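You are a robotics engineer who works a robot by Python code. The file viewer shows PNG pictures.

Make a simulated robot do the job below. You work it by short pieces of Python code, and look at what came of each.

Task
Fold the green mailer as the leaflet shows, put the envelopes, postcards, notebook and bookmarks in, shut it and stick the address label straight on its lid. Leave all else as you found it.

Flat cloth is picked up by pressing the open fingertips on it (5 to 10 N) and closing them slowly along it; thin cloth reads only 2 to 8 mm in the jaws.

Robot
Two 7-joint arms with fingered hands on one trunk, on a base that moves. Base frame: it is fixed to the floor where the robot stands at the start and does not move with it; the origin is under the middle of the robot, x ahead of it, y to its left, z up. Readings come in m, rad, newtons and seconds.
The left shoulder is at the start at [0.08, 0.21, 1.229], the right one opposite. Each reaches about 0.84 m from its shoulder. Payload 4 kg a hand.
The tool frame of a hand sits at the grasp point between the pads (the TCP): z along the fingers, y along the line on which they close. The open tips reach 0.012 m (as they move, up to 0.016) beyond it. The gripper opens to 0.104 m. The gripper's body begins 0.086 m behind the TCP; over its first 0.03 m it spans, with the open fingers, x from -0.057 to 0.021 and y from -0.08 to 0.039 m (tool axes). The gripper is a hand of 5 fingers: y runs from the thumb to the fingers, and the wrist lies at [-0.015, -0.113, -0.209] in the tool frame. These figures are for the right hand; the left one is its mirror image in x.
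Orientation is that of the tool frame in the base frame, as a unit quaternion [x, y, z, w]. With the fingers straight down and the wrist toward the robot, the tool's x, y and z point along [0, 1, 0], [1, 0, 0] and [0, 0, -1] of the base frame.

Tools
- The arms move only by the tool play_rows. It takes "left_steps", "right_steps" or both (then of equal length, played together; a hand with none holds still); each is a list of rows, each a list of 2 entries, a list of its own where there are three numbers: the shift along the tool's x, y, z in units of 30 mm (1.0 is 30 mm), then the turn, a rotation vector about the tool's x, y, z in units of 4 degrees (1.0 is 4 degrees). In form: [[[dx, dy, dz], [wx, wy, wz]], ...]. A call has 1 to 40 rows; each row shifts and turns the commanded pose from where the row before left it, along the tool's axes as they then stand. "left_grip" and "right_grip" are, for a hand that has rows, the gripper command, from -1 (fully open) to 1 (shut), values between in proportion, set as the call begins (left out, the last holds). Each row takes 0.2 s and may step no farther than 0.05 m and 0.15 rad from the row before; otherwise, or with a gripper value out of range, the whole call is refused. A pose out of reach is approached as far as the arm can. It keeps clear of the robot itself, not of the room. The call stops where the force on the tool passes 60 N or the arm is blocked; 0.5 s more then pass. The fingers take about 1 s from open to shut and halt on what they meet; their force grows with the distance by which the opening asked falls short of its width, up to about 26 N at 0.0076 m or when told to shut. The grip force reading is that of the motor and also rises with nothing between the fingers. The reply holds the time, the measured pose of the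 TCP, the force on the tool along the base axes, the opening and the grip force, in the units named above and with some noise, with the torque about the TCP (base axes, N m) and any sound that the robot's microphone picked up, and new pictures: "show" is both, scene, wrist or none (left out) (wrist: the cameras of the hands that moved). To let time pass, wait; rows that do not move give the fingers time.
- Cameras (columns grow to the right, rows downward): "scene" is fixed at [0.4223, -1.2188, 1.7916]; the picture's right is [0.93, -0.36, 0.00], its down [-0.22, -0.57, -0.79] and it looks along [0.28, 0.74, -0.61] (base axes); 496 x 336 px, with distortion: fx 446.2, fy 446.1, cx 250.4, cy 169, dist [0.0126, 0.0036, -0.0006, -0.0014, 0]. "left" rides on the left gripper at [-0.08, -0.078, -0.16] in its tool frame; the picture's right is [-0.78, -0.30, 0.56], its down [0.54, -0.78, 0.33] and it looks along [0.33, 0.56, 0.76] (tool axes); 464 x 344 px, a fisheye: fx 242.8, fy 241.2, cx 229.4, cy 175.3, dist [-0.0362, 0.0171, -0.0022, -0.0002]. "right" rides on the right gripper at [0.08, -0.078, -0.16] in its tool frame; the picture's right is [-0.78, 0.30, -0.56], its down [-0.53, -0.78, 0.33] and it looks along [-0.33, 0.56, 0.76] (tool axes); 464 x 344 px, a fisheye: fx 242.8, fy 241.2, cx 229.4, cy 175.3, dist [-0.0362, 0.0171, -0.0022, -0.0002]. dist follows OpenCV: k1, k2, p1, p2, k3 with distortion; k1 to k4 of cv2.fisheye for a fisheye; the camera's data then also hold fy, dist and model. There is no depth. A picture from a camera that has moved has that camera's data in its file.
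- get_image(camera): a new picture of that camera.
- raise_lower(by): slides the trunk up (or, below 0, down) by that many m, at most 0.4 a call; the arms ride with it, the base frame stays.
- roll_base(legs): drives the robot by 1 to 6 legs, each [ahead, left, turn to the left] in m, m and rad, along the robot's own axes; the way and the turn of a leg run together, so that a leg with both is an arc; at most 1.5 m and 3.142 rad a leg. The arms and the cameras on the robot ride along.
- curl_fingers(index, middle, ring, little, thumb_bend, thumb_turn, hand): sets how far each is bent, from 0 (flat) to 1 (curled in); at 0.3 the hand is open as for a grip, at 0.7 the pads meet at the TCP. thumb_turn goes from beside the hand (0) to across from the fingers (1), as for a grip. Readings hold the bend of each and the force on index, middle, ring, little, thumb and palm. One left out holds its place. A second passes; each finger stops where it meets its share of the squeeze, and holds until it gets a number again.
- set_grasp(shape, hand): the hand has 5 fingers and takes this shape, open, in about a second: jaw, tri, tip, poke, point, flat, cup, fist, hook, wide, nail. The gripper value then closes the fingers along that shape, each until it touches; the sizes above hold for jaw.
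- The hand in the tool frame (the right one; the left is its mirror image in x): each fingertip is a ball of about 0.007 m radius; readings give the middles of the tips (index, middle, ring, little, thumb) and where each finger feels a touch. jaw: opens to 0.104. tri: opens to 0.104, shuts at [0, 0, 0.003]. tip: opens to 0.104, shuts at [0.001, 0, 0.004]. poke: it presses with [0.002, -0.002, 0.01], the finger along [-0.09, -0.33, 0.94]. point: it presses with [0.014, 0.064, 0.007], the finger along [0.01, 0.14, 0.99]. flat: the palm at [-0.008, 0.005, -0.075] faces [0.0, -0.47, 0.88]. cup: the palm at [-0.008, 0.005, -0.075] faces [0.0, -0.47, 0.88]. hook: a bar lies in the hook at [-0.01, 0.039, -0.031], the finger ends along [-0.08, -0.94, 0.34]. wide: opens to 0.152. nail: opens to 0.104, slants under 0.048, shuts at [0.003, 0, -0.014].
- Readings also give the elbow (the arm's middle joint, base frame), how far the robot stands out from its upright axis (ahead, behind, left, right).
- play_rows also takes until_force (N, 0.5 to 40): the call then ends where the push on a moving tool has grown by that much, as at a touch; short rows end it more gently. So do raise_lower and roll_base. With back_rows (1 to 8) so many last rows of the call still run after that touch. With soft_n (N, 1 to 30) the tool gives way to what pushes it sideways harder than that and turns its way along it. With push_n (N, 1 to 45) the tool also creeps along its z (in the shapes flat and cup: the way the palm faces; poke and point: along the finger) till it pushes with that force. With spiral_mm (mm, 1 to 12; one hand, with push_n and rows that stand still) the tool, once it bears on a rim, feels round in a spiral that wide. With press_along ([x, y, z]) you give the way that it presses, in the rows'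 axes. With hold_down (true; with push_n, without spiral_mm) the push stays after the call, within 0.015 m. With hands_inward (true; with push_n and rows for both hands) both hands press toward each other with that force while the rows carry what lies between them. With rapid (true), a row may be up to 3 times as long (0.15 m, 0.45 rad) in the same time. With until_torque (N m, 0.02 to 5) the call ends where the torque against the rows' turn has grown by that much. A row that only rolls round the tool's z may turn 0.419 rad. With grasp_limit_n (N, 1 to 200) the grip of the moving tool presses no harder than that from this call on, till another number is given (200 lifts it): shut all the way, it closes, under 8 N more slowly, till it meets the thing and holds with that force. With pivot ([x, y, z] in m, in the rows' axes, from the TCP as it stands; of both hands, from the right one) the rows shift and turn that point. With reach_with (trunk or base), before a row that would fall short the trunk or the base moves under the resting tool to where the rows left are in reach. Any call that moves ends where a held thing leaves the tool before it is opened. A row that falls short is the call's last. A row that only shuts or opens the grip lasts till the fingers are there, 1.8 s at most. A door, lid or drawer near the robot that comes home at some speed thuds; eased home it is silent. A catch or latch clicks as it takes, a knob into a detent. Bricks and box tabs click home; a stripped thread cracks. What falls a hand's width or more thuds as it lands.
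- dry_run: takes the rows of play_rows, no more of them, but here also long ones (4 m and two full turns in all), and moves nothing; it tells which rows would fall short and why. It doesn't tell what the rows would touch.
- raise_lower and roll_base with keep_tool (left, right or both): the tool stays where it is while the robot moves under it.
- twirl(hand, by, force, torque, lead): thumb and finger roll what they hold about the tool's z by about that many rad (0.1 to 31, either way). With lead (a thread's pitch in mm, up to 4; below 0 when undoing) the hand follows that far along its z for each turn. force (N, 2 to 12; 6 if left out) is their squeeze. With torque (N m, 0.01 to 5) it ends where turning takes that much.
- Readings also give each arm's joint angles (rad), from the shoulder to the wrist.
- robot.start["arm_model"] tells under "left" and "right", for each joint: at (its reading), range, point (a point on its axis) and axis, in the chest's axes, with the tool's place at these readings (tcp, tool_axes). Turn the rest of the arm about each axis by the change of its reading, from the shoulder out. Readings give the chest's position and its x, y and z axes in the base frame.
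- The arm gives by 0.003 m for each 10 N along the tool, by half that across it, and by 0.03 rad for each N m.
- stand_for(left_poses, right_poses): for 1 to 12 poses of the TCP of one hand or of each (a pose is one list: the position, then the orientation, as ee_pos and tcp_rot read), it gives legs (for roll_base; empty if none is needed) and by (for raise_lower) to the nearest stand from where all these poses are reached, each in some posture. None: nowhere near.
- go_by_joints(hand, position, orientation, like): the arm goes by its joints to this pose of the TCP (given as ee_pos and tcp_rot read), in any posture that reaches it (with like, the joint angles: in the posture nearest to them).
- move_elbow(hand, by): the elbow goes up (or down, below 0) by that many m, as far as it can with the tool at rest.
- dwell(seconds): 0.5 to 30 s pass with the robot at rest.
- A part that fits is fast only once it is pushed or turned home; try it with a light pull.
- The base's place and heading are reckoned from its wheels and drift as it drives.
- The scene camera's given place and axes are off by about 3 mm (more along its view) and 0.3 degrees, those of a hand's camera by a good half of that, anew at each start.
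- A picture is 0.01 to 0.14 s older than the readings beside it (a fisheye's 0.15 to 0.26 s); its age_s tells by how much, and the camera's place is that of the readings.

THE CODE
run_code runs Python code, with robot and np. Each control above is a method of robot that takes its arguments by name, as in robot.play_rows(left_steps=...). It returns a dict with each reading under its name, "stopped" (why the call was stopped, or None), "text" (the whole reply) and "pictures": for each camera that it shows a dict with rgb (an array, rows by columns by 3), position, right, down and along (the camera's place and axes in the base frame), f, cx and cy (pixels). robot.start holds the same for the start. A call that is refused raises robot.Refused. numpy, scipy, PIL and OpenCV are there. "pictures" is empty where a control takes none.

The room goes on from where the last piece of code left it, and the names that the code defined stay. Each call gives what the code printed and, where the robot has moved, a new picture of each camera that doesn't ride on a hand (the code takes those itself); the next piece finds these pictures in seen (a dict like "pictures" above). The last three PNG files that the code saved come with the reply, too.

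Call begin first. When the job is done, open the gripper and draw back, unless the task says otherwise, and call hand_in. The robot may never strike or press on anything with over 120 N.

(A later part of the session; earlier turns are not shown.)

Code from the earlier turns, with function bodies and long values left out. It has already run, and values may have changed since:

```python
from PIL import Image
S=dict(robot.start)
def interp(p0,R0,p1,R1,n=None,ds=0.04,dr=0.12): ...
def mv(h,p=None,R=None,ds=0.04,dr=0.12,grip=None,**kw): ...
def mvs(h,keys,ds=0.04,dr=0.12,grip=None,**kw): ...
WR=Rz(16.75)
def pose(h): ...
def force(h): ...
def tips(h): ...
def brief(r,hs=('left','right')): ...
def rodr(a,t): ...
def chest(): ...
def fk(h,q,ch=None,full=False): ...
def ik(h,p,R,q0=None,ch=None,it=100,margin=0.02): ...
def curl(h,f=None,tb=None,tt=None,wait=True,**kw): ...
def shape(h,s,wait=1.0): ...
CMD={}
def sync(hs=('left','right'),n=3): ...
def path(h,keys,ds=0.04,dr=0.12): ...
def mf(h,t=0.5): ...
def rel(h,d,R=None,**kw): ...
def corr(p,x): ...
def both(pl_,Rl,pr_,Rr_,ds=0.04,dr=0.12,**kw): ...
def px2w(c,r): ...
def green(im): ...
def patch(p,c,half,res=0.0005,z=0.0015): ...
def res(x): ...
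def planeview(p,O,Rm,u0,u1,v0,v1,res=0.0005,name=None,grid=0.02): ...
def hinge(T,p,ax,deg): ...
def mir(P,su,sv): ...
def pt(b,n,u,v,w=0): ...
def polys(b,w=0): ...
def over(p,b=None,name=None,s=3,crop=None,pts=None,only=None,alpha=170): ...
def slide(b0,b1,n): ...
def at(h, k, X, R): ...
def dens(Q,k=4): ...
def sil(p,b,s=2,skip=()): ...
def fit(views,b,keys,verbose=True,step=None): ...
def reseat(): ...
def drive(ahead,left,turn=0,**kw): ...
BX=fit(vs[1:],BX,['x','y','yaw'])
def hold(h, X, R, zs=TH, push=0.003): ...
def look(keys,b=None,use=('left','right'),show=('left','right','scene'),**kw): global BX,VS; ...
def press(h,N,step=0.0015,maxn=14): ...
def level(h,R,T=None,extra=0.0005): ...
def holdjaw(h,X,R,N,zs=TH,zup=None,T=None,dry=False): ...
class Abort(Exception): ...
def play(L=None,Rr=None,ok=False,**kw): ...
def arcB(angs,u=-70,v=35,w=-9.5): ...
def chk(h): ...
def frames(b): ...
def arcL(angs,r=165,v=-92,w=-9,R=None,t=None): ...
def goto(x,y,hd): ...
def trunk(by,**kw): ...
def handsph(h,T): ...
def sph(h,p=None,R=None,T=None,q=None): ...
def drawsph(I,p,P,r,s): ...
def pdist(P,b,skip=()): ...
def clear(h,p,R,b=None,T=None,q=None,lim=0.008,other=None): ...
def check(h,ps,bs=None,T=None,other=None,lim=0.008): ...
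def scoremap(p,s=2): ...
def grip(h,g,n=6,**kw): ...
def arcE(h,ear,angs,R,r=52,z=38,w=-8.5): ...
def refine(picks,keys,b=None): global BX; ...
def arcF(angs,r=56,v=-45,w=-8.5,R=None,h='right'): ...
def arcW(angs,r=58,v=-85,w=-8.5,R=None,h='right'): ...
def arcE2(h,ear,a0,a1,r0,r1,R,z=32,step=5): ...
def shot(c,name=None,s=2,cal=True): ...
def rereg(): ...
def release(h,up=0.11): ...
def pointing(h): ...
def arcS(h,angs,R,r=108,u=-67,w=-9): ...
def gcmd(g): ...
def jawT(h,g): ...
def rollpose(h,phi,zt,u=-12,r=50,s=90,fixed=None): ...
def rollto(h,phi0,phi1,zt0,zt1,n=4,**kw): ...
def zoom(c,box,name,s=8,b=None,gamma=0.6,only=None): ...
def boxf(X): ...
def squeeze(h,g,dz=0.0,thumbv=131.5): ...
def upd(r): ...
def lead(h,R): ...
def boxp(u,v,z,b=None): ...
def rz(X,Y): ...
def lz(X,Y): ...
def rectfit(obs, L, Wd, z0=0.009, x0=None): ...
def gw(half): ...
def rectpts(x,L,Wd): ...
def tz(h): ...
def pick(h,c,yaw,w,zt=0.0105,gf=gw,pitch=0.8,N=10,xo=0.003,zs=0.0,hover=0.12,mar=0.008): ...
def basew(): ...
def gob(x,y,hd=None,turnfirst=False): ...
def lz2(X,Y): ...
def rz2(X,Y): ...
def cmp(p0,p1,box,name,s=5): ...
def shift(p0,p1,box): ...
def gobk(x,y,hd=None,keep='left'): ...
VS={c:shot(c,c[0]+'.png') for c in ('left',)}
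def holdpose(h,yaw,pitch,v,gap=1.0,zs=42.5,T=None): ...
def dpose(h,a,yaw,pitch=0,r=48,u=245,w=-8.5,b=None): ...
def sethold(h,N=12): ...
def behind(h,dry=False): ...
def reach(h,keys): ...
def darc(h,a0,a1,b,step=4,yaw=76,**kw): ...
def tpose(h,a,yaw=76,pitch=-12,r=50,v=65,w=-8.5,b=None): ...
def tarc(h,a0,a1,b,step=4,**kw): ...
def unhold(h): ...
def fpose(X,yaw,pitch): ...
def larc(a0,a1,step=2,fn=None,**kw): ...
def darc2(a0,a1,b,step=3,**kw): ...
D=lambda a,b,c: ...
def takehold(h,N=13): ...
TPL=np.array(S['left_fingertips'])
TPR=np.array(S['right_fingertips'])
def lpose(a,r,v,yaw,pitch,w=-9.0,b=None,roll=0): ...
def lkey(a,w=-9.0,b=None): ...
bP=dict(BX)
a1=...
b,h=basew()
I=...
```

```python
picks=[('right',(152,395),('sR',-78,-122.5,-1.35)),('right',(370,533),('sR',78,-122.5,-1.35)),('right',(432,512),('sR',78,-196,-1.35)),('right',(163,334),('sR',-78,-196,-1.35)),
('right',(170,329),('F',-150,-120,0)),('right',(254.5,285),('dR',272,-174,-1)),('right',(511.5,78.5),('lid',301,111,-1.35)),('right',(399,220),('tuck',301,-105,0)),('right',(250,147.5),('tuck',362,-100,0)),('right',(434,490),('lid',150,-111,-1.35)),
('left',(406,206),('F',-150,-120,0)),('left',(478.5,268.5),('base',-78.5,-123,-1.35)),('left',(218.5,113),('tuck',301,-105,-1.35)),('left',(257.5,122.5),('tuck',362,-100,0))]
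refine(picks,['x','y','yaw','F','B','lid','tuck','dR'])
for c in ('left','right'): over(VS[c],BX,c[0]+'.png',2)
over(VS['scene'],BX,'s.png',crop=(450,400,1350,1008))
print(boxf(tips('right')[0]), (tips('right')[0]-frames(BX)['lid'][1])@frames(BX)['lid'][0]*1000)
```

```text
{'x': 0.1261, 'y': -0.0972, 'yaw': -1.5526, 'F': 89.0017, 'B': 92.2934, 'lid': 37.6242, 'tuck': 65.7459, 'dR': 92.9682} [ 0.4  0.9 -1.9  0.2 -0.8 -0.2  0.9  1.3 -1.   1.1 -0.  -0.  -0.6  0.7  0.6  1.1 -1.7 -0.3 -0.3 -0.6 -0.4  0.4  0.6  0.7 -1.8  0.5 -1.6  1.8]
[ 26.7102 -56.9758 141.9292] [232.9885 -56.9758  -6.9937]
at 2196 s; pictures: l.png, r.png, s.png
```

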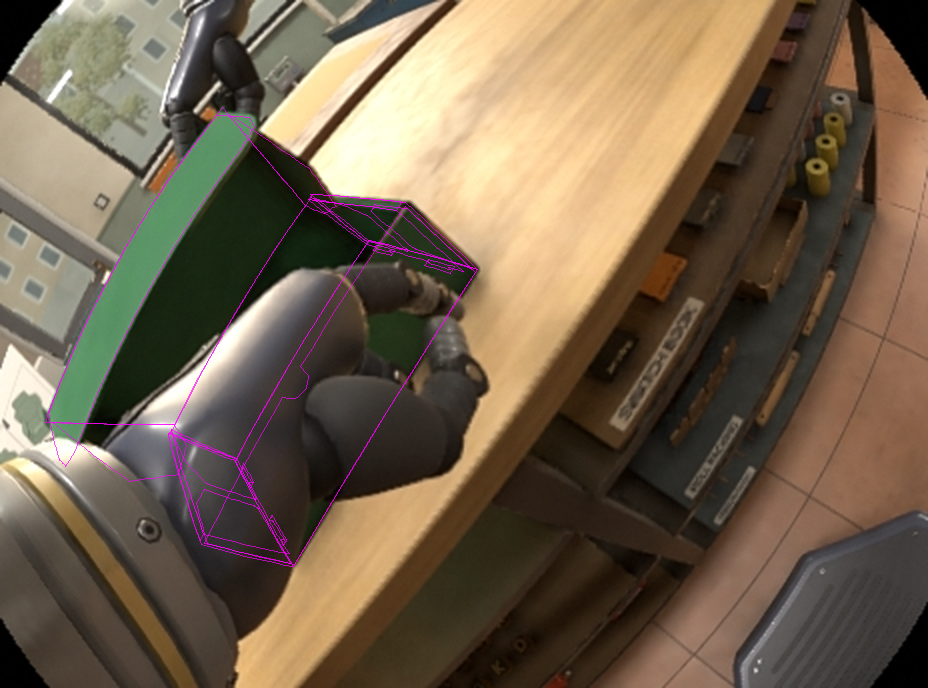

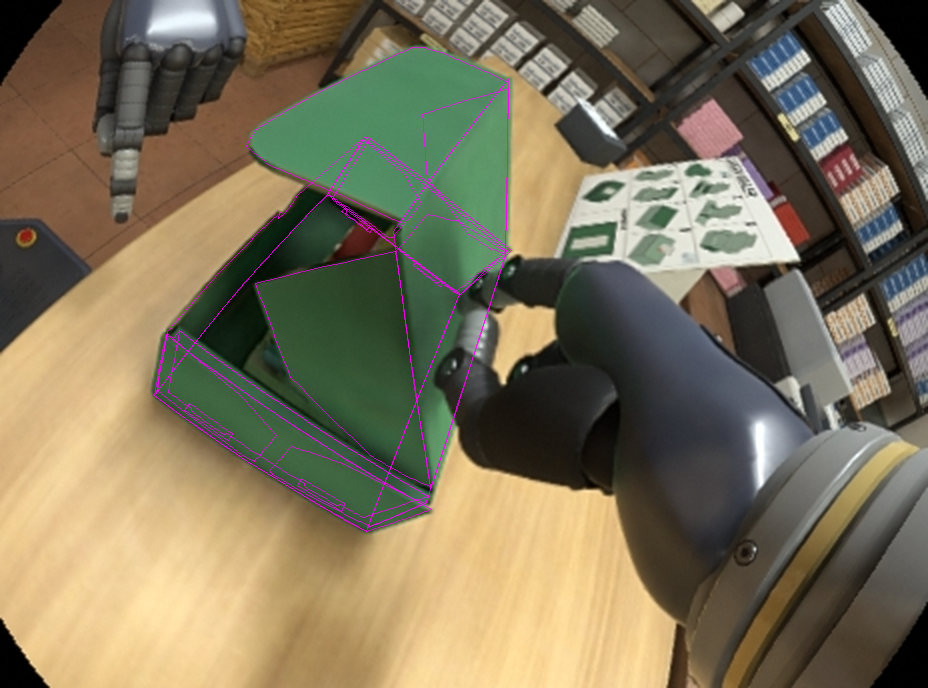

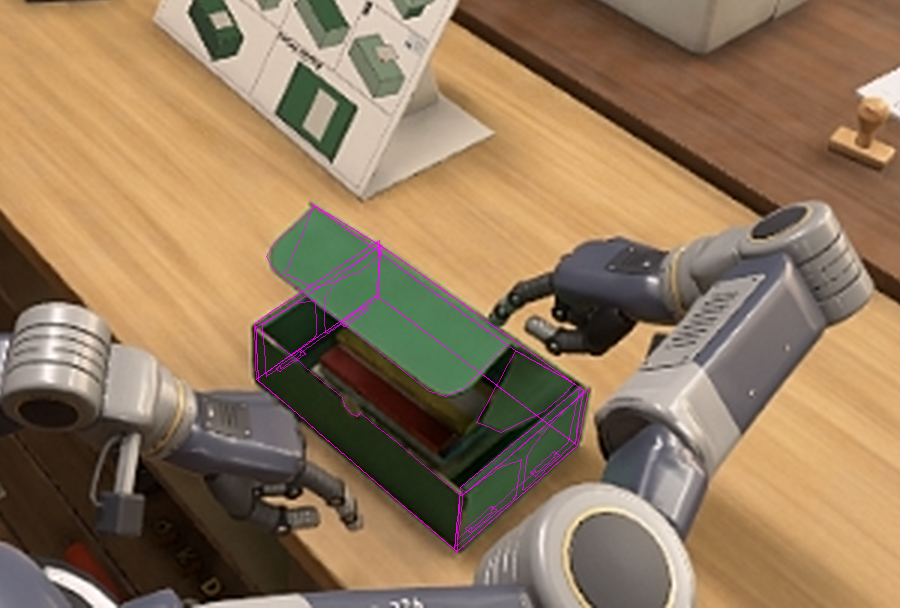

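```python
tot=BX['B']+BX['lid']; BX.update(B=91,lid=tot-91,dR=92,dL=90)
def bel(e,phi=None,b=None):
    b=b or BX; return dict(b,lid=180-e-b['B'],tuck=b['tuck'] if phi is None else phi)
def rkey(e,b=None,r=None,v=None,w=-7.5):
    bb=bel(e,None,b); return lpose(bb['lid'],np.interp(e,[30,50],[62,83]) if r is None else r,np.interp(e,[30,50],[-38,-57]) if v is None else v,np.interp(e,[30,50],[88,91]),np.interp(e,[30,50],[8,9.5]),w,b=bb)
YT,PT=-27,12
def tkey(e,phi,r,v=-30,w=-9,b=None):
    bb=bel(e,phi,b); return fpose(pt(bb,'tuck',301+r,v,w),YT,PT),bb
L=[tkey(30,66,50,w=-20),tkey(30,66,50),tkey(30,85,48),tkey(30,104,46),tkey(21,104,40)]
Rr_=[rkey(30),rkey(21)]
q,e=ik('right',*Rr_[0][0]); oth=sph('right',*Rr_[0][0],TPR,q)
check('left',[l[0] for l in L],[l[1] for l in L],TPL,oth,lim=0.02)
check('right',[l[0] for l in Rr_],[l[1] for l in Rr_],TPR,lim=0.012)
ready=fpose(boxp(-135,-30,135),YT,PT)
print(reach('left',[ready]+[l[0] for l in L]), [boxf(pt(l[1],'tuck',367,0,-1.35)).round(1) for l in L])
print(np.round(rkey(50)[0][0]-CMD['right'][0],4))
```

```text
0  tuck:f0=12
1  tuck:f0=1
2  tuck:f0=1
3  tuck:f0=1
4  tuck:f0=1 F:f0=7 lid:f0=14
0  lid:f0=-1
1  lid:f0=-1
True [array([-108.7,   -0. ,  111.6]), array([-108.7,   -0. ,  111.6]), array([-93.5,  -0. ,  96. ]), array([-74. ,  -0. ,  86.3]), array([-74.1,  -0. ,  62.6])]
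[-0.0014  0.0031  0.004 ]
at 2196 s; pictures: scene
```

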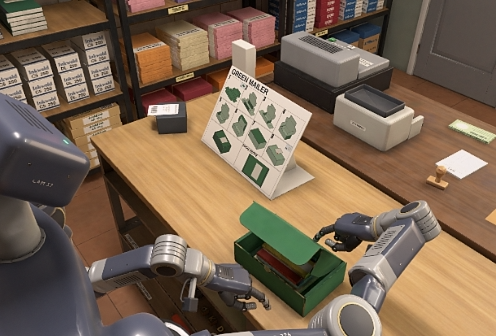

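```python
mv('left',*ready,ds=0.02,quiet=True); chk('left')
bP=dict(BX)
def rarc(e0,e1,step=1.5,**kw):
    A=np.linspace(e0,e1,int(np.ceil(abs(e1-e0)/step))+1)[1:]
    w=[rkey(a,**kw)[0] for a in A]; w=interp(*CMD['right'],*w[0],ds=0.004)+w[1:]
    r=play(Rr=w,quiet=True,ok=True); print(e1,r['stopped'],mf('right').round(1),S['right_finger forces'],boxf(tips('right')[0]).round(1))
rarc(50,41,b=bP,w=-6); rarc(41,32,b=bP,w=-6)
look([],b=bel(32))
```

```text
41 None [ 1.5 -1.   2.2] [2.3, 0.0, 0.1, 0.1, 0.0, 0.0] [ 23.1 -45.8 131.8]
32 None [ 0.8 -0.8  2.9] [2.4, 0.0, 0.0, 0.0, 0.0, 0.0] [ 25.7 -35.8 117.2]
at 2203 s; pictures: scene, l.png, r.png, s.png
```

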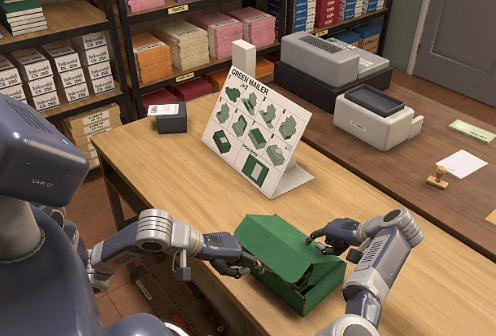

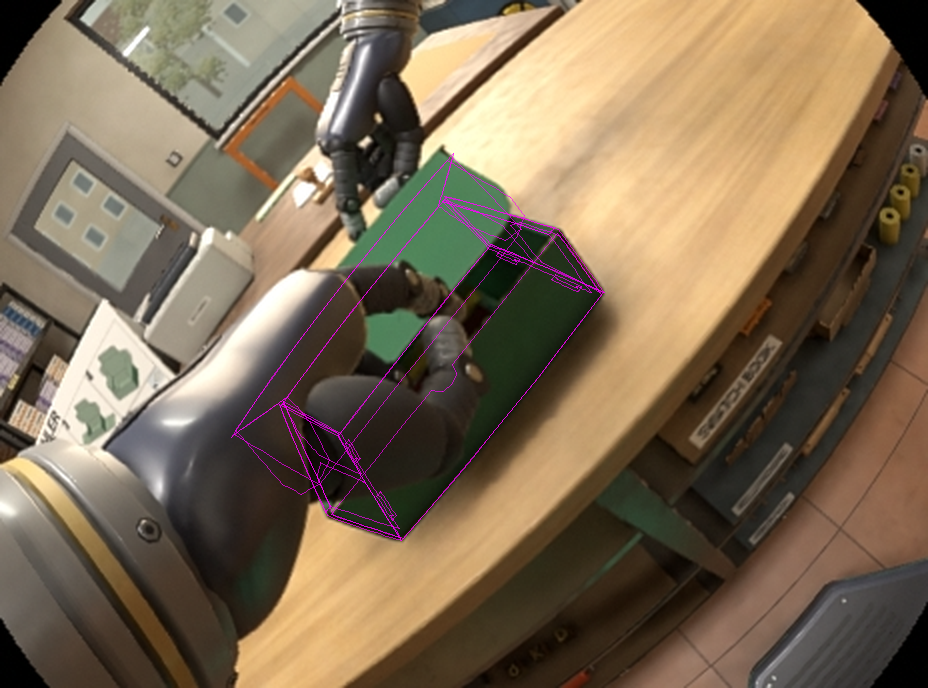

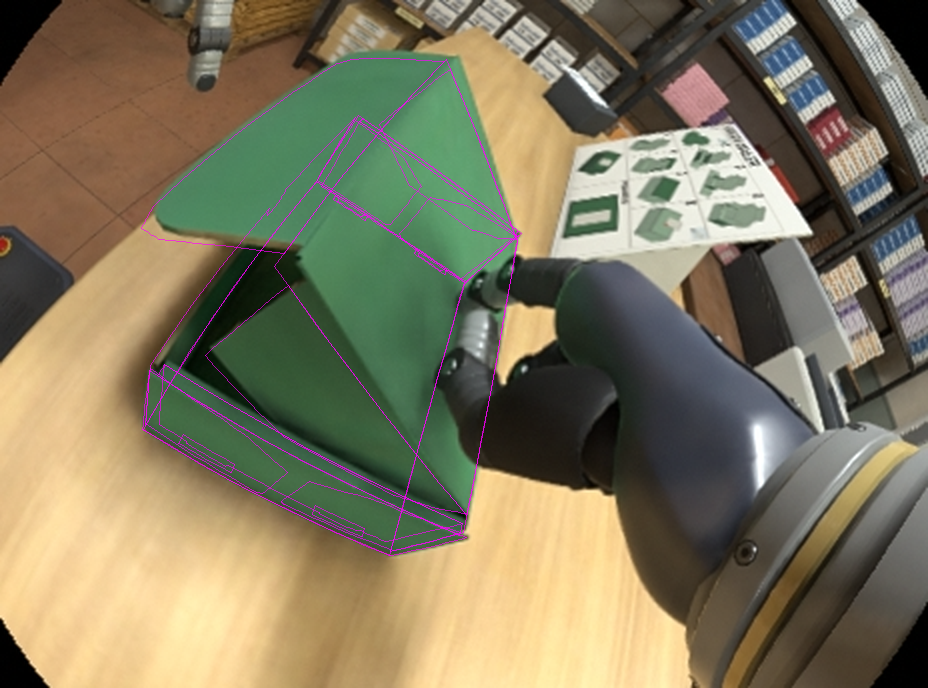

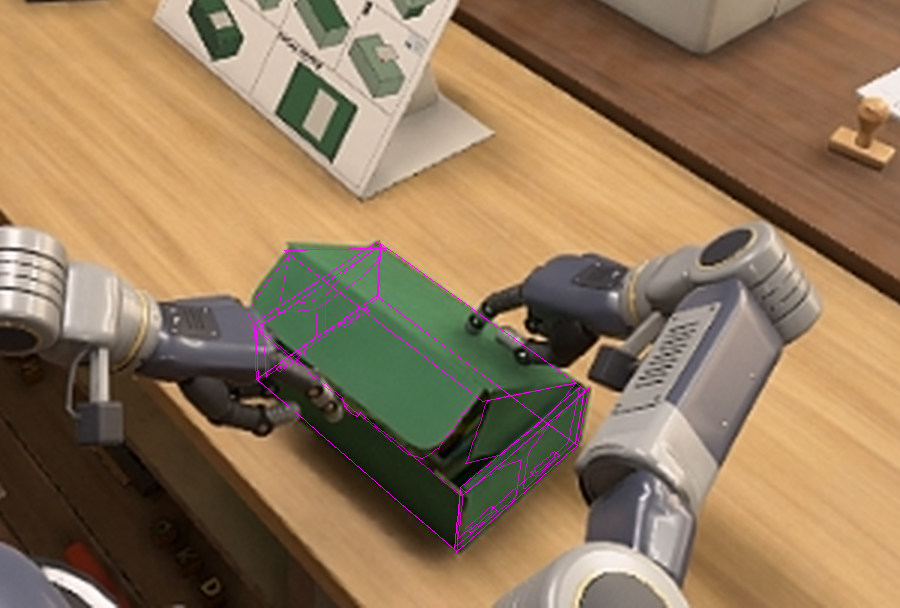

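```python
refine([('right',(458,56),('lid',301,111,-1.35)),('right',(301,247),('tuck',301,-105,0)),('right',(157,212),('tuck',362,-100,0)),('right',(209,350),('dR',272,-174,-1))],['lid','tuck'])
e=180-BX['B']-BX['lid']; off=e-32; print(e,off)
rarc(32,30-off,b=bP,w=-6,step=1)
bP=dict(BX)
mvs('left',[tkey(30,66,52,w=-22,b=bP)[0],tkey(30,66,52,w=-12,b=bP)[0]],ds=0.01,quiet=True); chk('left')
def tin(e,p0,p1,r0,r1,step=2,b=None):
    n=int(np.ceil(abs(p1-p0)/step)); w=[tkey(e,p0+(p1-p0)*i/n,r0+(r1-r0)*i/n,b=b)[0] for i in range(1,n+1)]
    w=interp(*CMD['left'],*w[0],ds=0.004)+w[1:]
    r=play(L=w,quiet=True,ok=True); print(p1,r['stopped'],mf('left').round(1),S['left_finger forces'],boxf(tips('left')[0]).round(1),'R',np.round(force('right'),1),S['right_finger forces'])
tin(30,64,78,52,51,b=bP); tin(30,78,90,51,49,b=bP)
look([],b=bel(30,90))
```

```text
{'lid': 54.1006, 'tuck': 65.5663} [ 0.7  0.1  2.   0.1 -3.5  1.1 -0.2  0.3]
34.8993768849681 2.899376884968099
27.1006231150319 None [ 1.2 -1.   3.2] [2.2, 0.1, 0.0, 0.1, 0.0, 0.1] [ 24.1 -34.2 112.9]
78 None [-1.3 -0.1  0.6] [1.6, 0.0, 0.0, 0.0, 0.0, 0.0] [-94.1 -31.8 122. ] R [0.2 0.1 1.1] [1.1, 0.0, 0.1, 0.1, 0.0, 0.0]
90 None [-2.6  0.2  1. ] [2.6, 0.0, 0.0, 0.0, 0.0, 0.1] [-86.7 -32.2 118.6] R [ 1.5 -0.1  1.2] [1.5, 0.0, 0.0, 0.0, 0.0, 0.0]
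at 2211 s; pictures: scene, l.png, r.png, s.png
```

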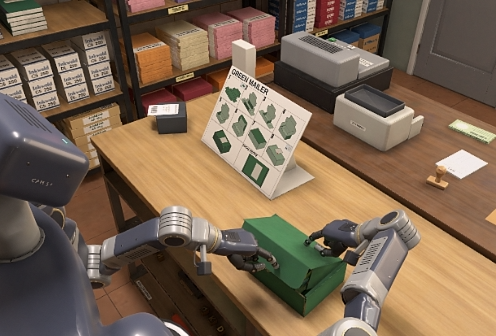

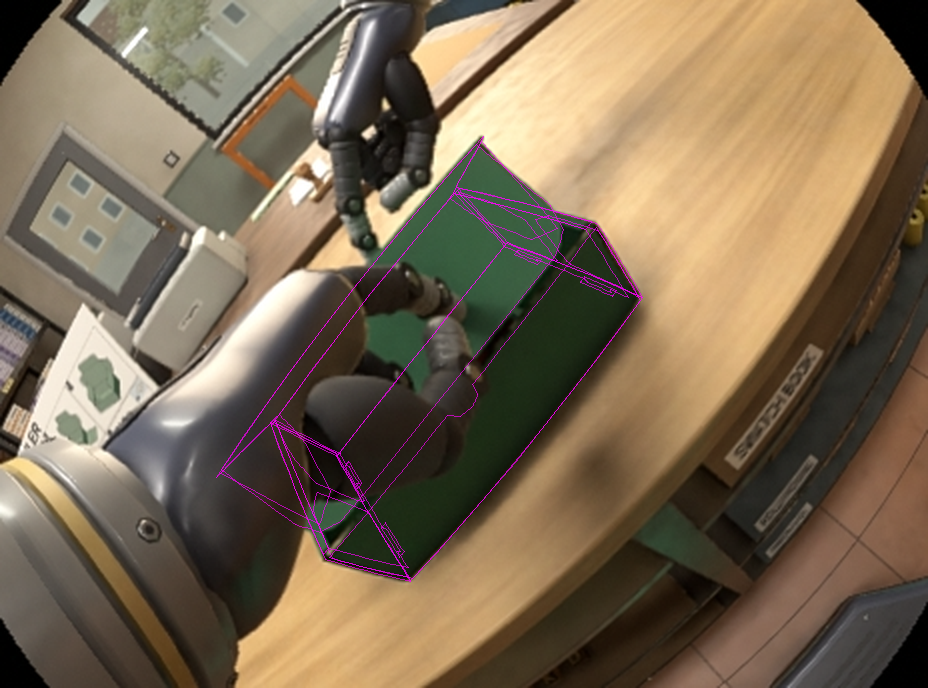

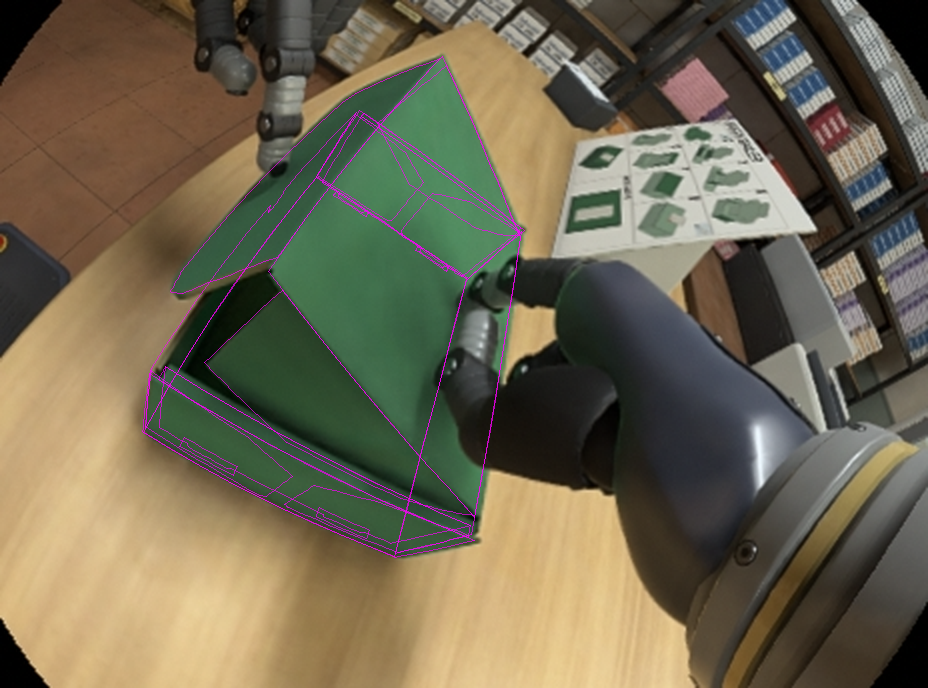

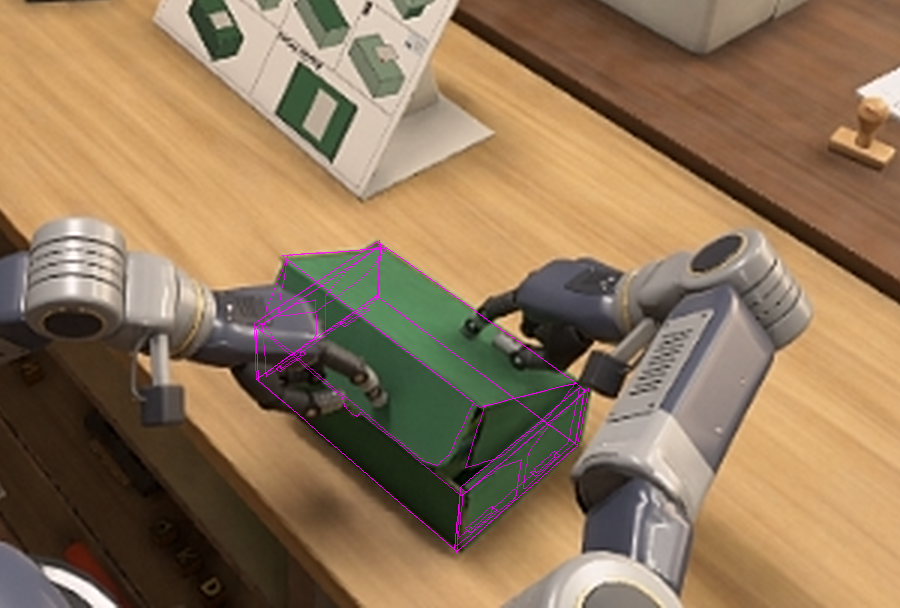

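```python
tin(30,90,97,49,47,b=bP); tin(30,97,103,47,45,b=bP)
look([],b=bel(30,103),show=('left','right'))
zoom('right',(130,200,360,460),'a.png',s=8,gamma=0.7,b=BX,only=('tuck','F'))
```

```text
97 None [-2.7 -0.3  0.9] [2.7, 0.1, 0.0, 0.0, 0.0, 0.0] [-82.1 -32.9 117.2] R [1.2 0.7 0.4] [1.9, 0.0, 0.0, 0.0, 0.0, 0.0]
103 None [-3.5 -0.6  0.7] [3.4, 0.1, 0.0, 0.0, 0.0, 0.0] [-78.4 -31.8 112.9] R [1.8 1.4 1.9] [2.7, 0.1, 0.0, 0.0, 0.2, 0.0]
at 2215 s; pictures: scene, l.png, r.png, a.png
```

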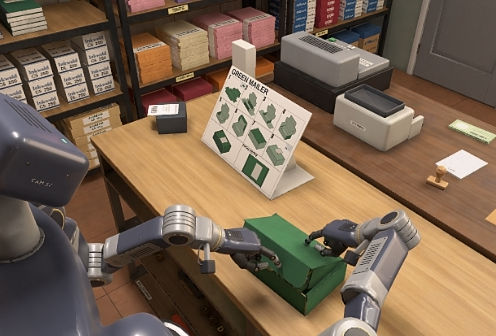

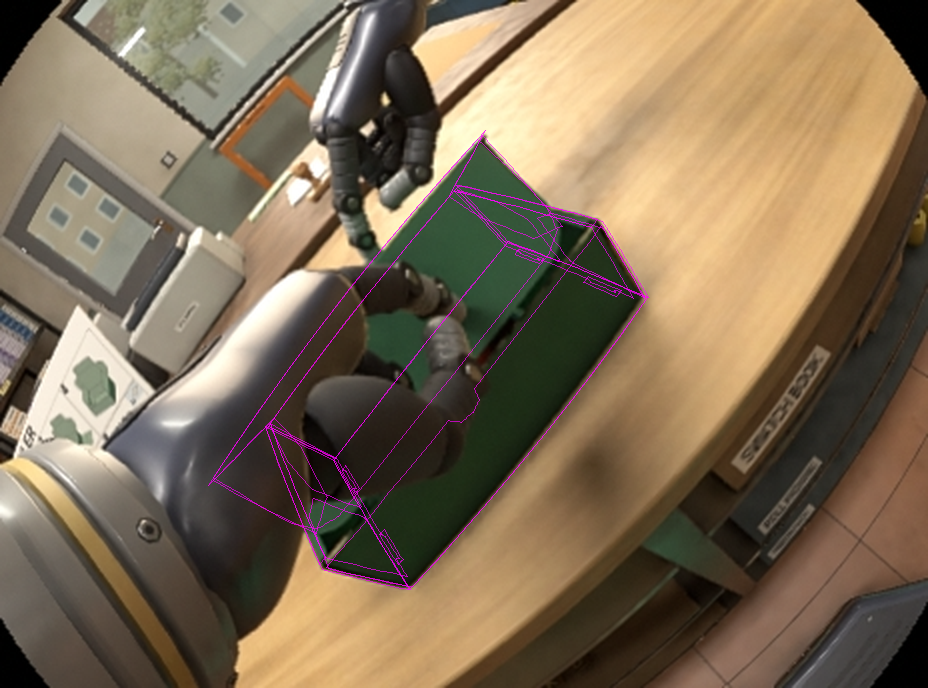

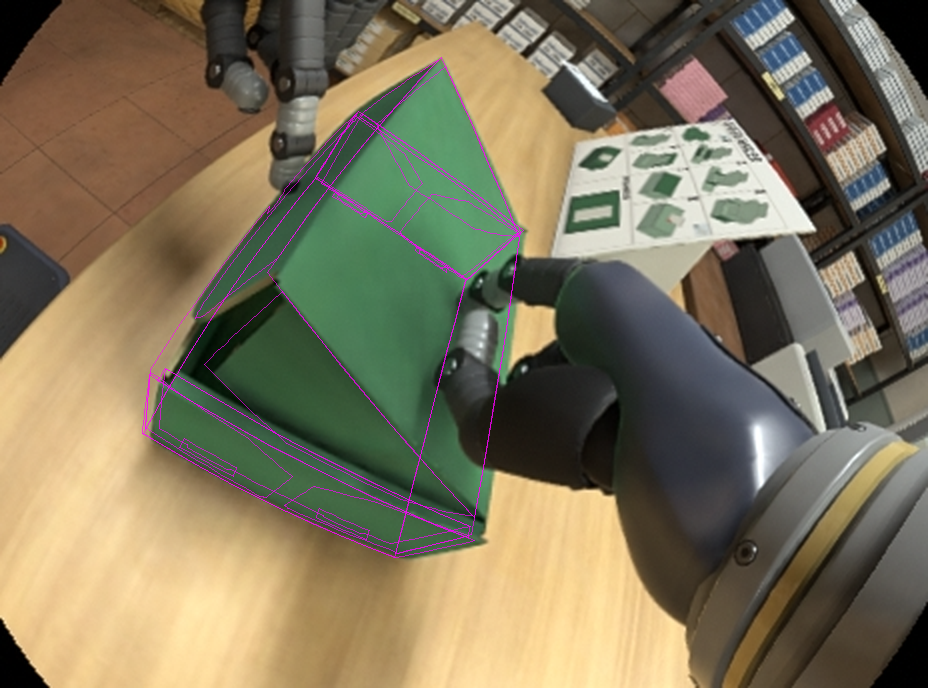

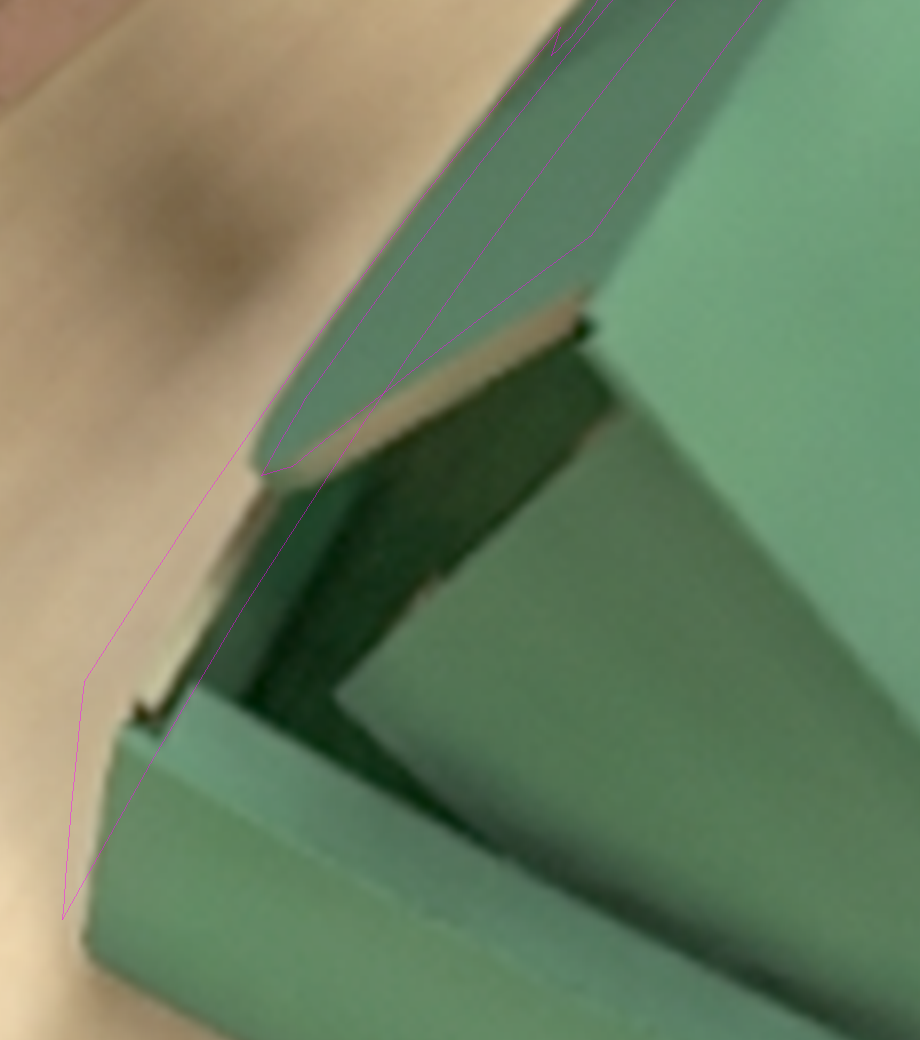

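```python
picks=[('right',(151.3,436.3),('sR',-78,-122.5,-1.35)),('right',(403,559),('sR',78,-122.5,-1.35)),('right',(487,542),('sR',78,-196,-1.35)),('right',(160,382),('sR',-78,-196,-1.35)),
('right',(168.8,378),('F',-150,-120,0)),('right',(213.5,373.8),('dR',272,-174,-1)),('right',(443,59),('lid',301,111,-1.35)),('right',(275.5,276.3),('tuck',301,-105,0)),('right',(198.8,320),('tuck',362,-100,0)),('right',(485,520),('lid',150,-111,-1.35)),
('left',(595,224),('F',-150,-120,0)),('left',(645,297),('base',-78.5,-123,-1.35)),('left',(484,137),('lid',301,-111,-1.35)),('left',(409,588),('base',-78.5,123,-1.35)),('left',(327,560),('F',-150,120,0))]
refine(picks,['x','y','yaw','F','B','lid','tuck','dR'])
print(180-BX['B']-BX['lid'],boxf(pt(BX,'tuck',367,0,-1.35)),boxf(pt(BX,'F',-150,30,1.35)),boxf(tips('left')[0]),(tips('left')[0]-frames(BX)['tuck'][1])@frames(BX)['tuck'][0]*1000)
zoom('right',(130,200,360,460),'a.png',s=8,gamma=0.7,b=BX,only=('tuck','F'))
zoom('left',(440,110,680,400),'b.png',s=8,gamma=0.6,b=BX,only=('tuck','F'))
```

```text
{'x': 0.1305, 'y': -0.0961, 'yaw': -1.1702, 'F': 90.5376, 'B': 91.008, 'lid': 61.1005, 'tuck': 99.2514, 'dR': 93.1355} [-0.6  1.5  0.   0.6 -1.8  0.7 -0.2  0.7 -1.1  0.1  0.2  0.1 -1.5  1.7  2.1 -2.5 -1.7  1.9  0.5 -1.  -1.7  0.  -0.7 -0.1  0.7  0.  -0.3  0.  -2.3  0.9]
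27.891461463468964 [-79.6088  -0.      82.3698] [-75.4698  30.      73.8341] [-83.0211 -32.416  112.9441] [339.1201 -32.416  -14.3555]
at 2215 s; pictures: a.png, b.png
```

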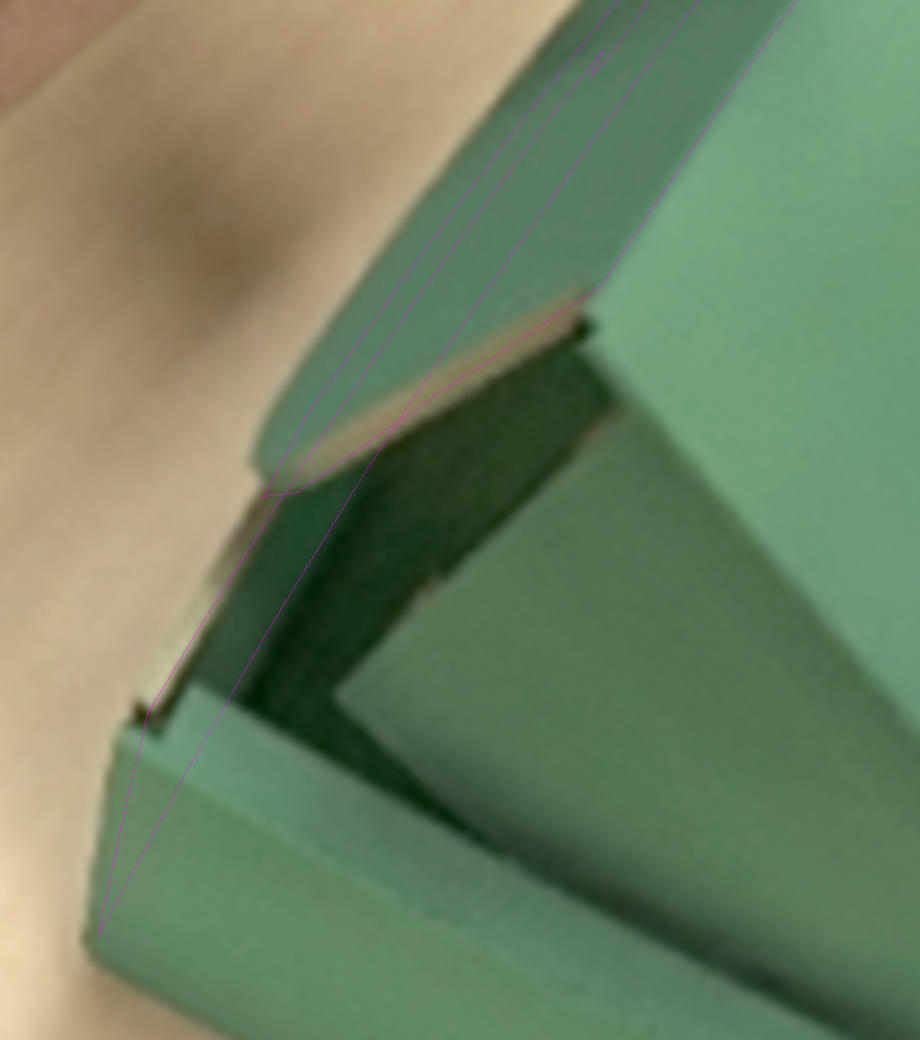

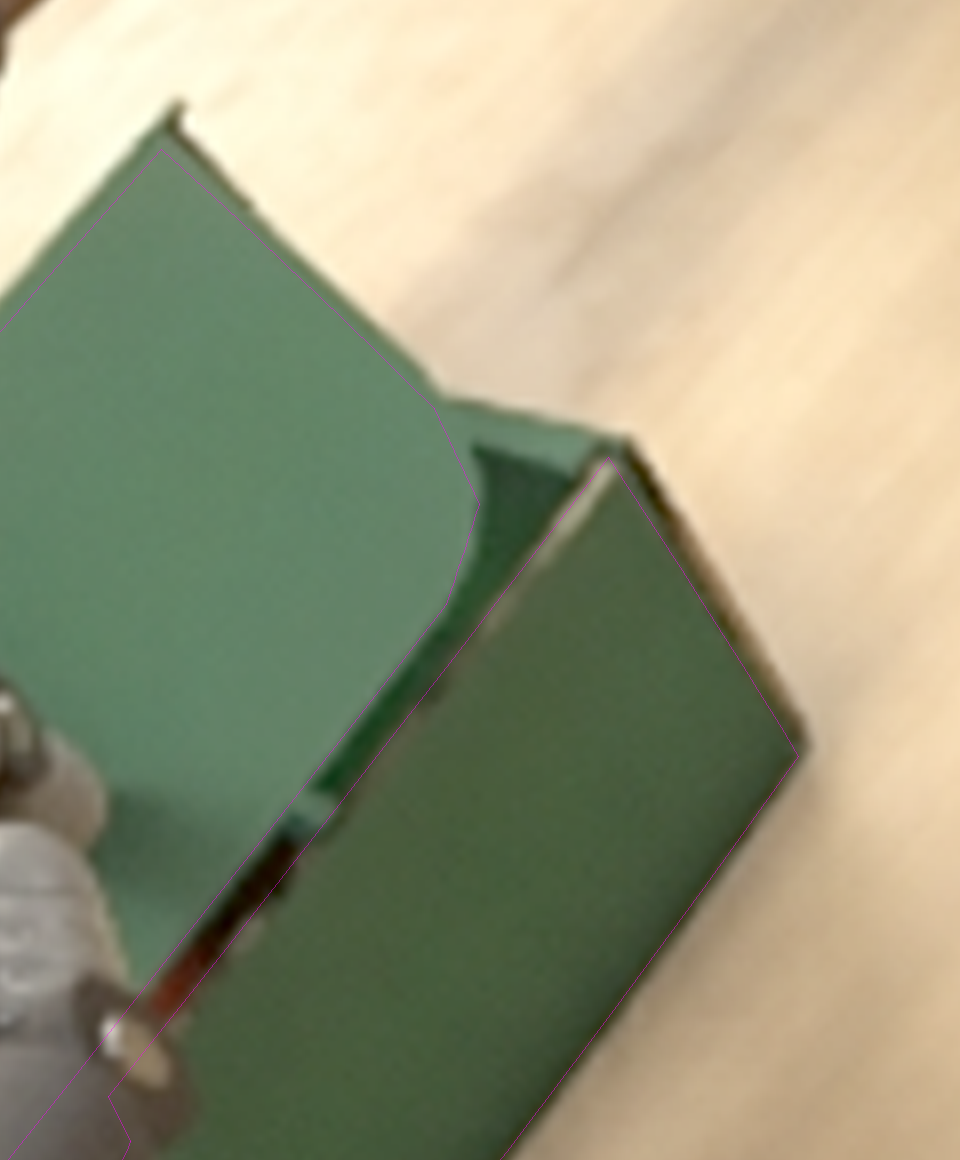

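```python
BX.update(F=90.3)
rel('left',D(-0.022,0,0.012),ds=0.003,quiet=True,ok=True); print(mf('left'),mf('right'),S['right_finger forces'])
Lf=frames(BX)['lid']; print((tips('right')[0]-Lf[1])@Lf[0]*1000,(CMD['right'][0]+CMD['right'][1]@TPR[0]-Lf[1])@Lf[0]*1000)
bP=dict(BX)
mv('right',*rkey(31,b=bP,r=42,v=-34,w=-3.5)[0],ds=0.002,quiet=True,ok=True); print(mf('right'),S['right_finger forces'])
look([],b=bel(31,72),show=('left','right'))
```

```text
[ 0.1809 -0.1276  0.52  ] [0.7847 0.3173 1.69  ] [1.6, 0.0, 0.1, 0.0, 0.1, 0.0]
[218.0705 -34.7263  -6.942 ] [216.1547 -39.2822  -2.9856]
[ 0.3572 -0.0971  1.54  ] [1.2, 0.1, 0.0, 0.0, 0.1, 0.0]
at 2222 s; pictures: scene, l.png, r.png
```

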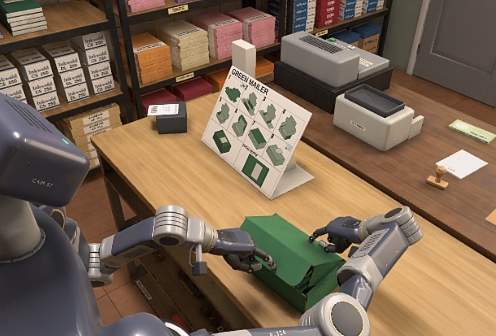

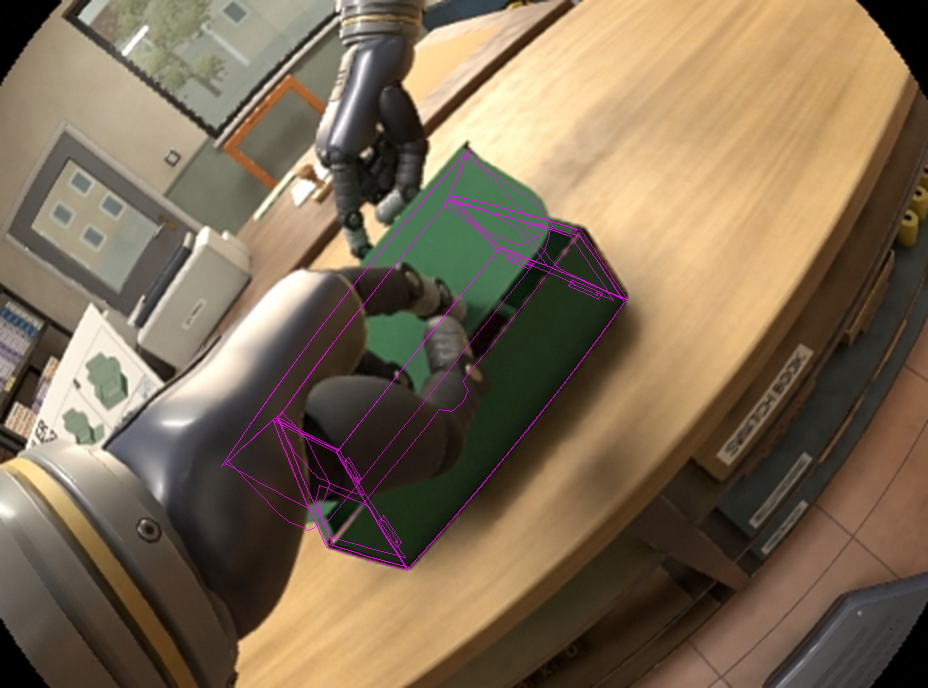

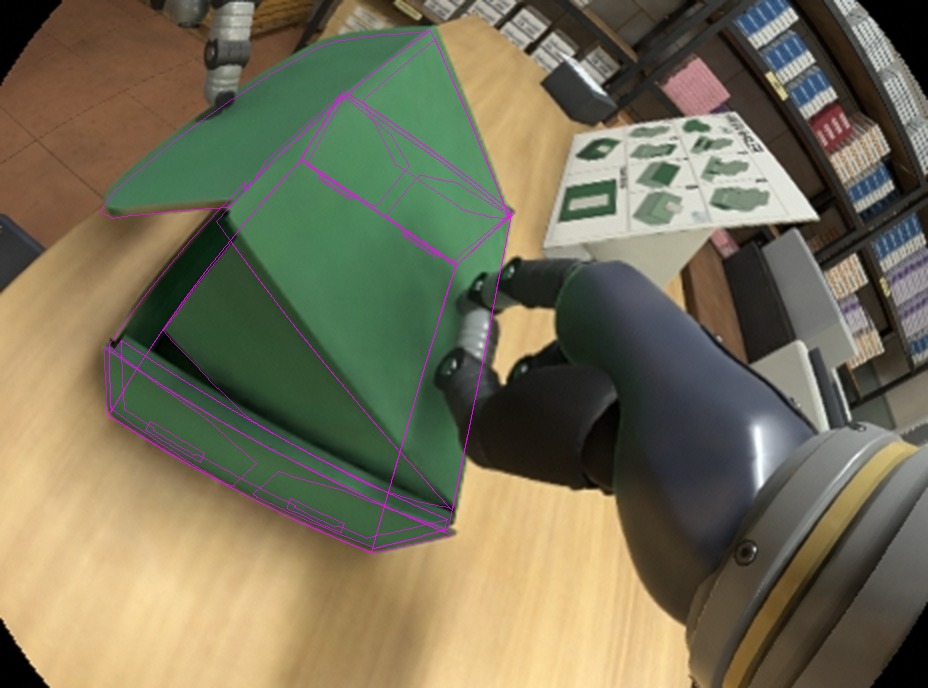

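```python
bP=dict(BX)
mv('left',*tkey(32,72,55,w=-14,b=bP)[0],ds=0.004,quiet=True,ok=True); chk('left')
def st(tag): 
    f=mf('left'); print(tag,'L',f.round(1),boxf(tips('left')[0]).round(1),'R',(WR.T@np.array(S['right_mean force'])).round(1),boxf(tips('right')[0]).round(1))
st('a')
mv('left',*fpose(boxp(-88,-30,112),YT,PT),ds=0.002,quiet=True,ok=True); st('b')
rel('right',[0,0,-0.003],ds=0.001,quiet=True,ok=True); st('c')
mv('left',*fpose(boxp(-80,-30,111),YT,PT),ds=0.0015,quiet=True,ok=True); st('d')
rel('right',[0,0,-0.0015],ds=0.001,quiet=True,ok=True); st('e')
mv('left',*fpose(boxp(-74,-30,110),YT,PT),ds=0.0015,quiet=True,ok=True); st('f')
look([],b=bel(29,102),show=('left','right'))
zoom('right',(80,170,330,440),'a.png',s=8,gamma=0.7)
```

```text
a L [ 0.2 -0.1  0.3] [-102.   -32.5  135.1] R [ 1.  -0.4  1.6] [ 41.5 -30.3 101.8]
b L [-2.5  0.5  0.9] [-88.9 -32.4 117.3] R [ 0.7 -0.3  0.9] [ 41.4 -30.4 102.7]
c L [-2.   0.1  0.2] [-87.9 -34.4 117.2] R [ 1.2 -0.5  2.4] [ 42.2 -28.7 102.3]
d L [-3.5 -0.7  0.3] [-83.2 -35.2 116.8] R [1.7 0.9 4.2] [ 44.5 -28.5 102.9]
e L [-2.9 -0.6  0.1] [-82.2 -34.4 116.3] R [1.5 1.1 5.3] [ 42.7 -29.  101.5]
f L [-3.9 -0.6  0.1] [-76.5 -33.1 115.2] R [1.8 1.5 5.6] [ 43.2 -28.7 101.5]
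at 2234 s; pictures: scene, l.png, r.png, a.png
```

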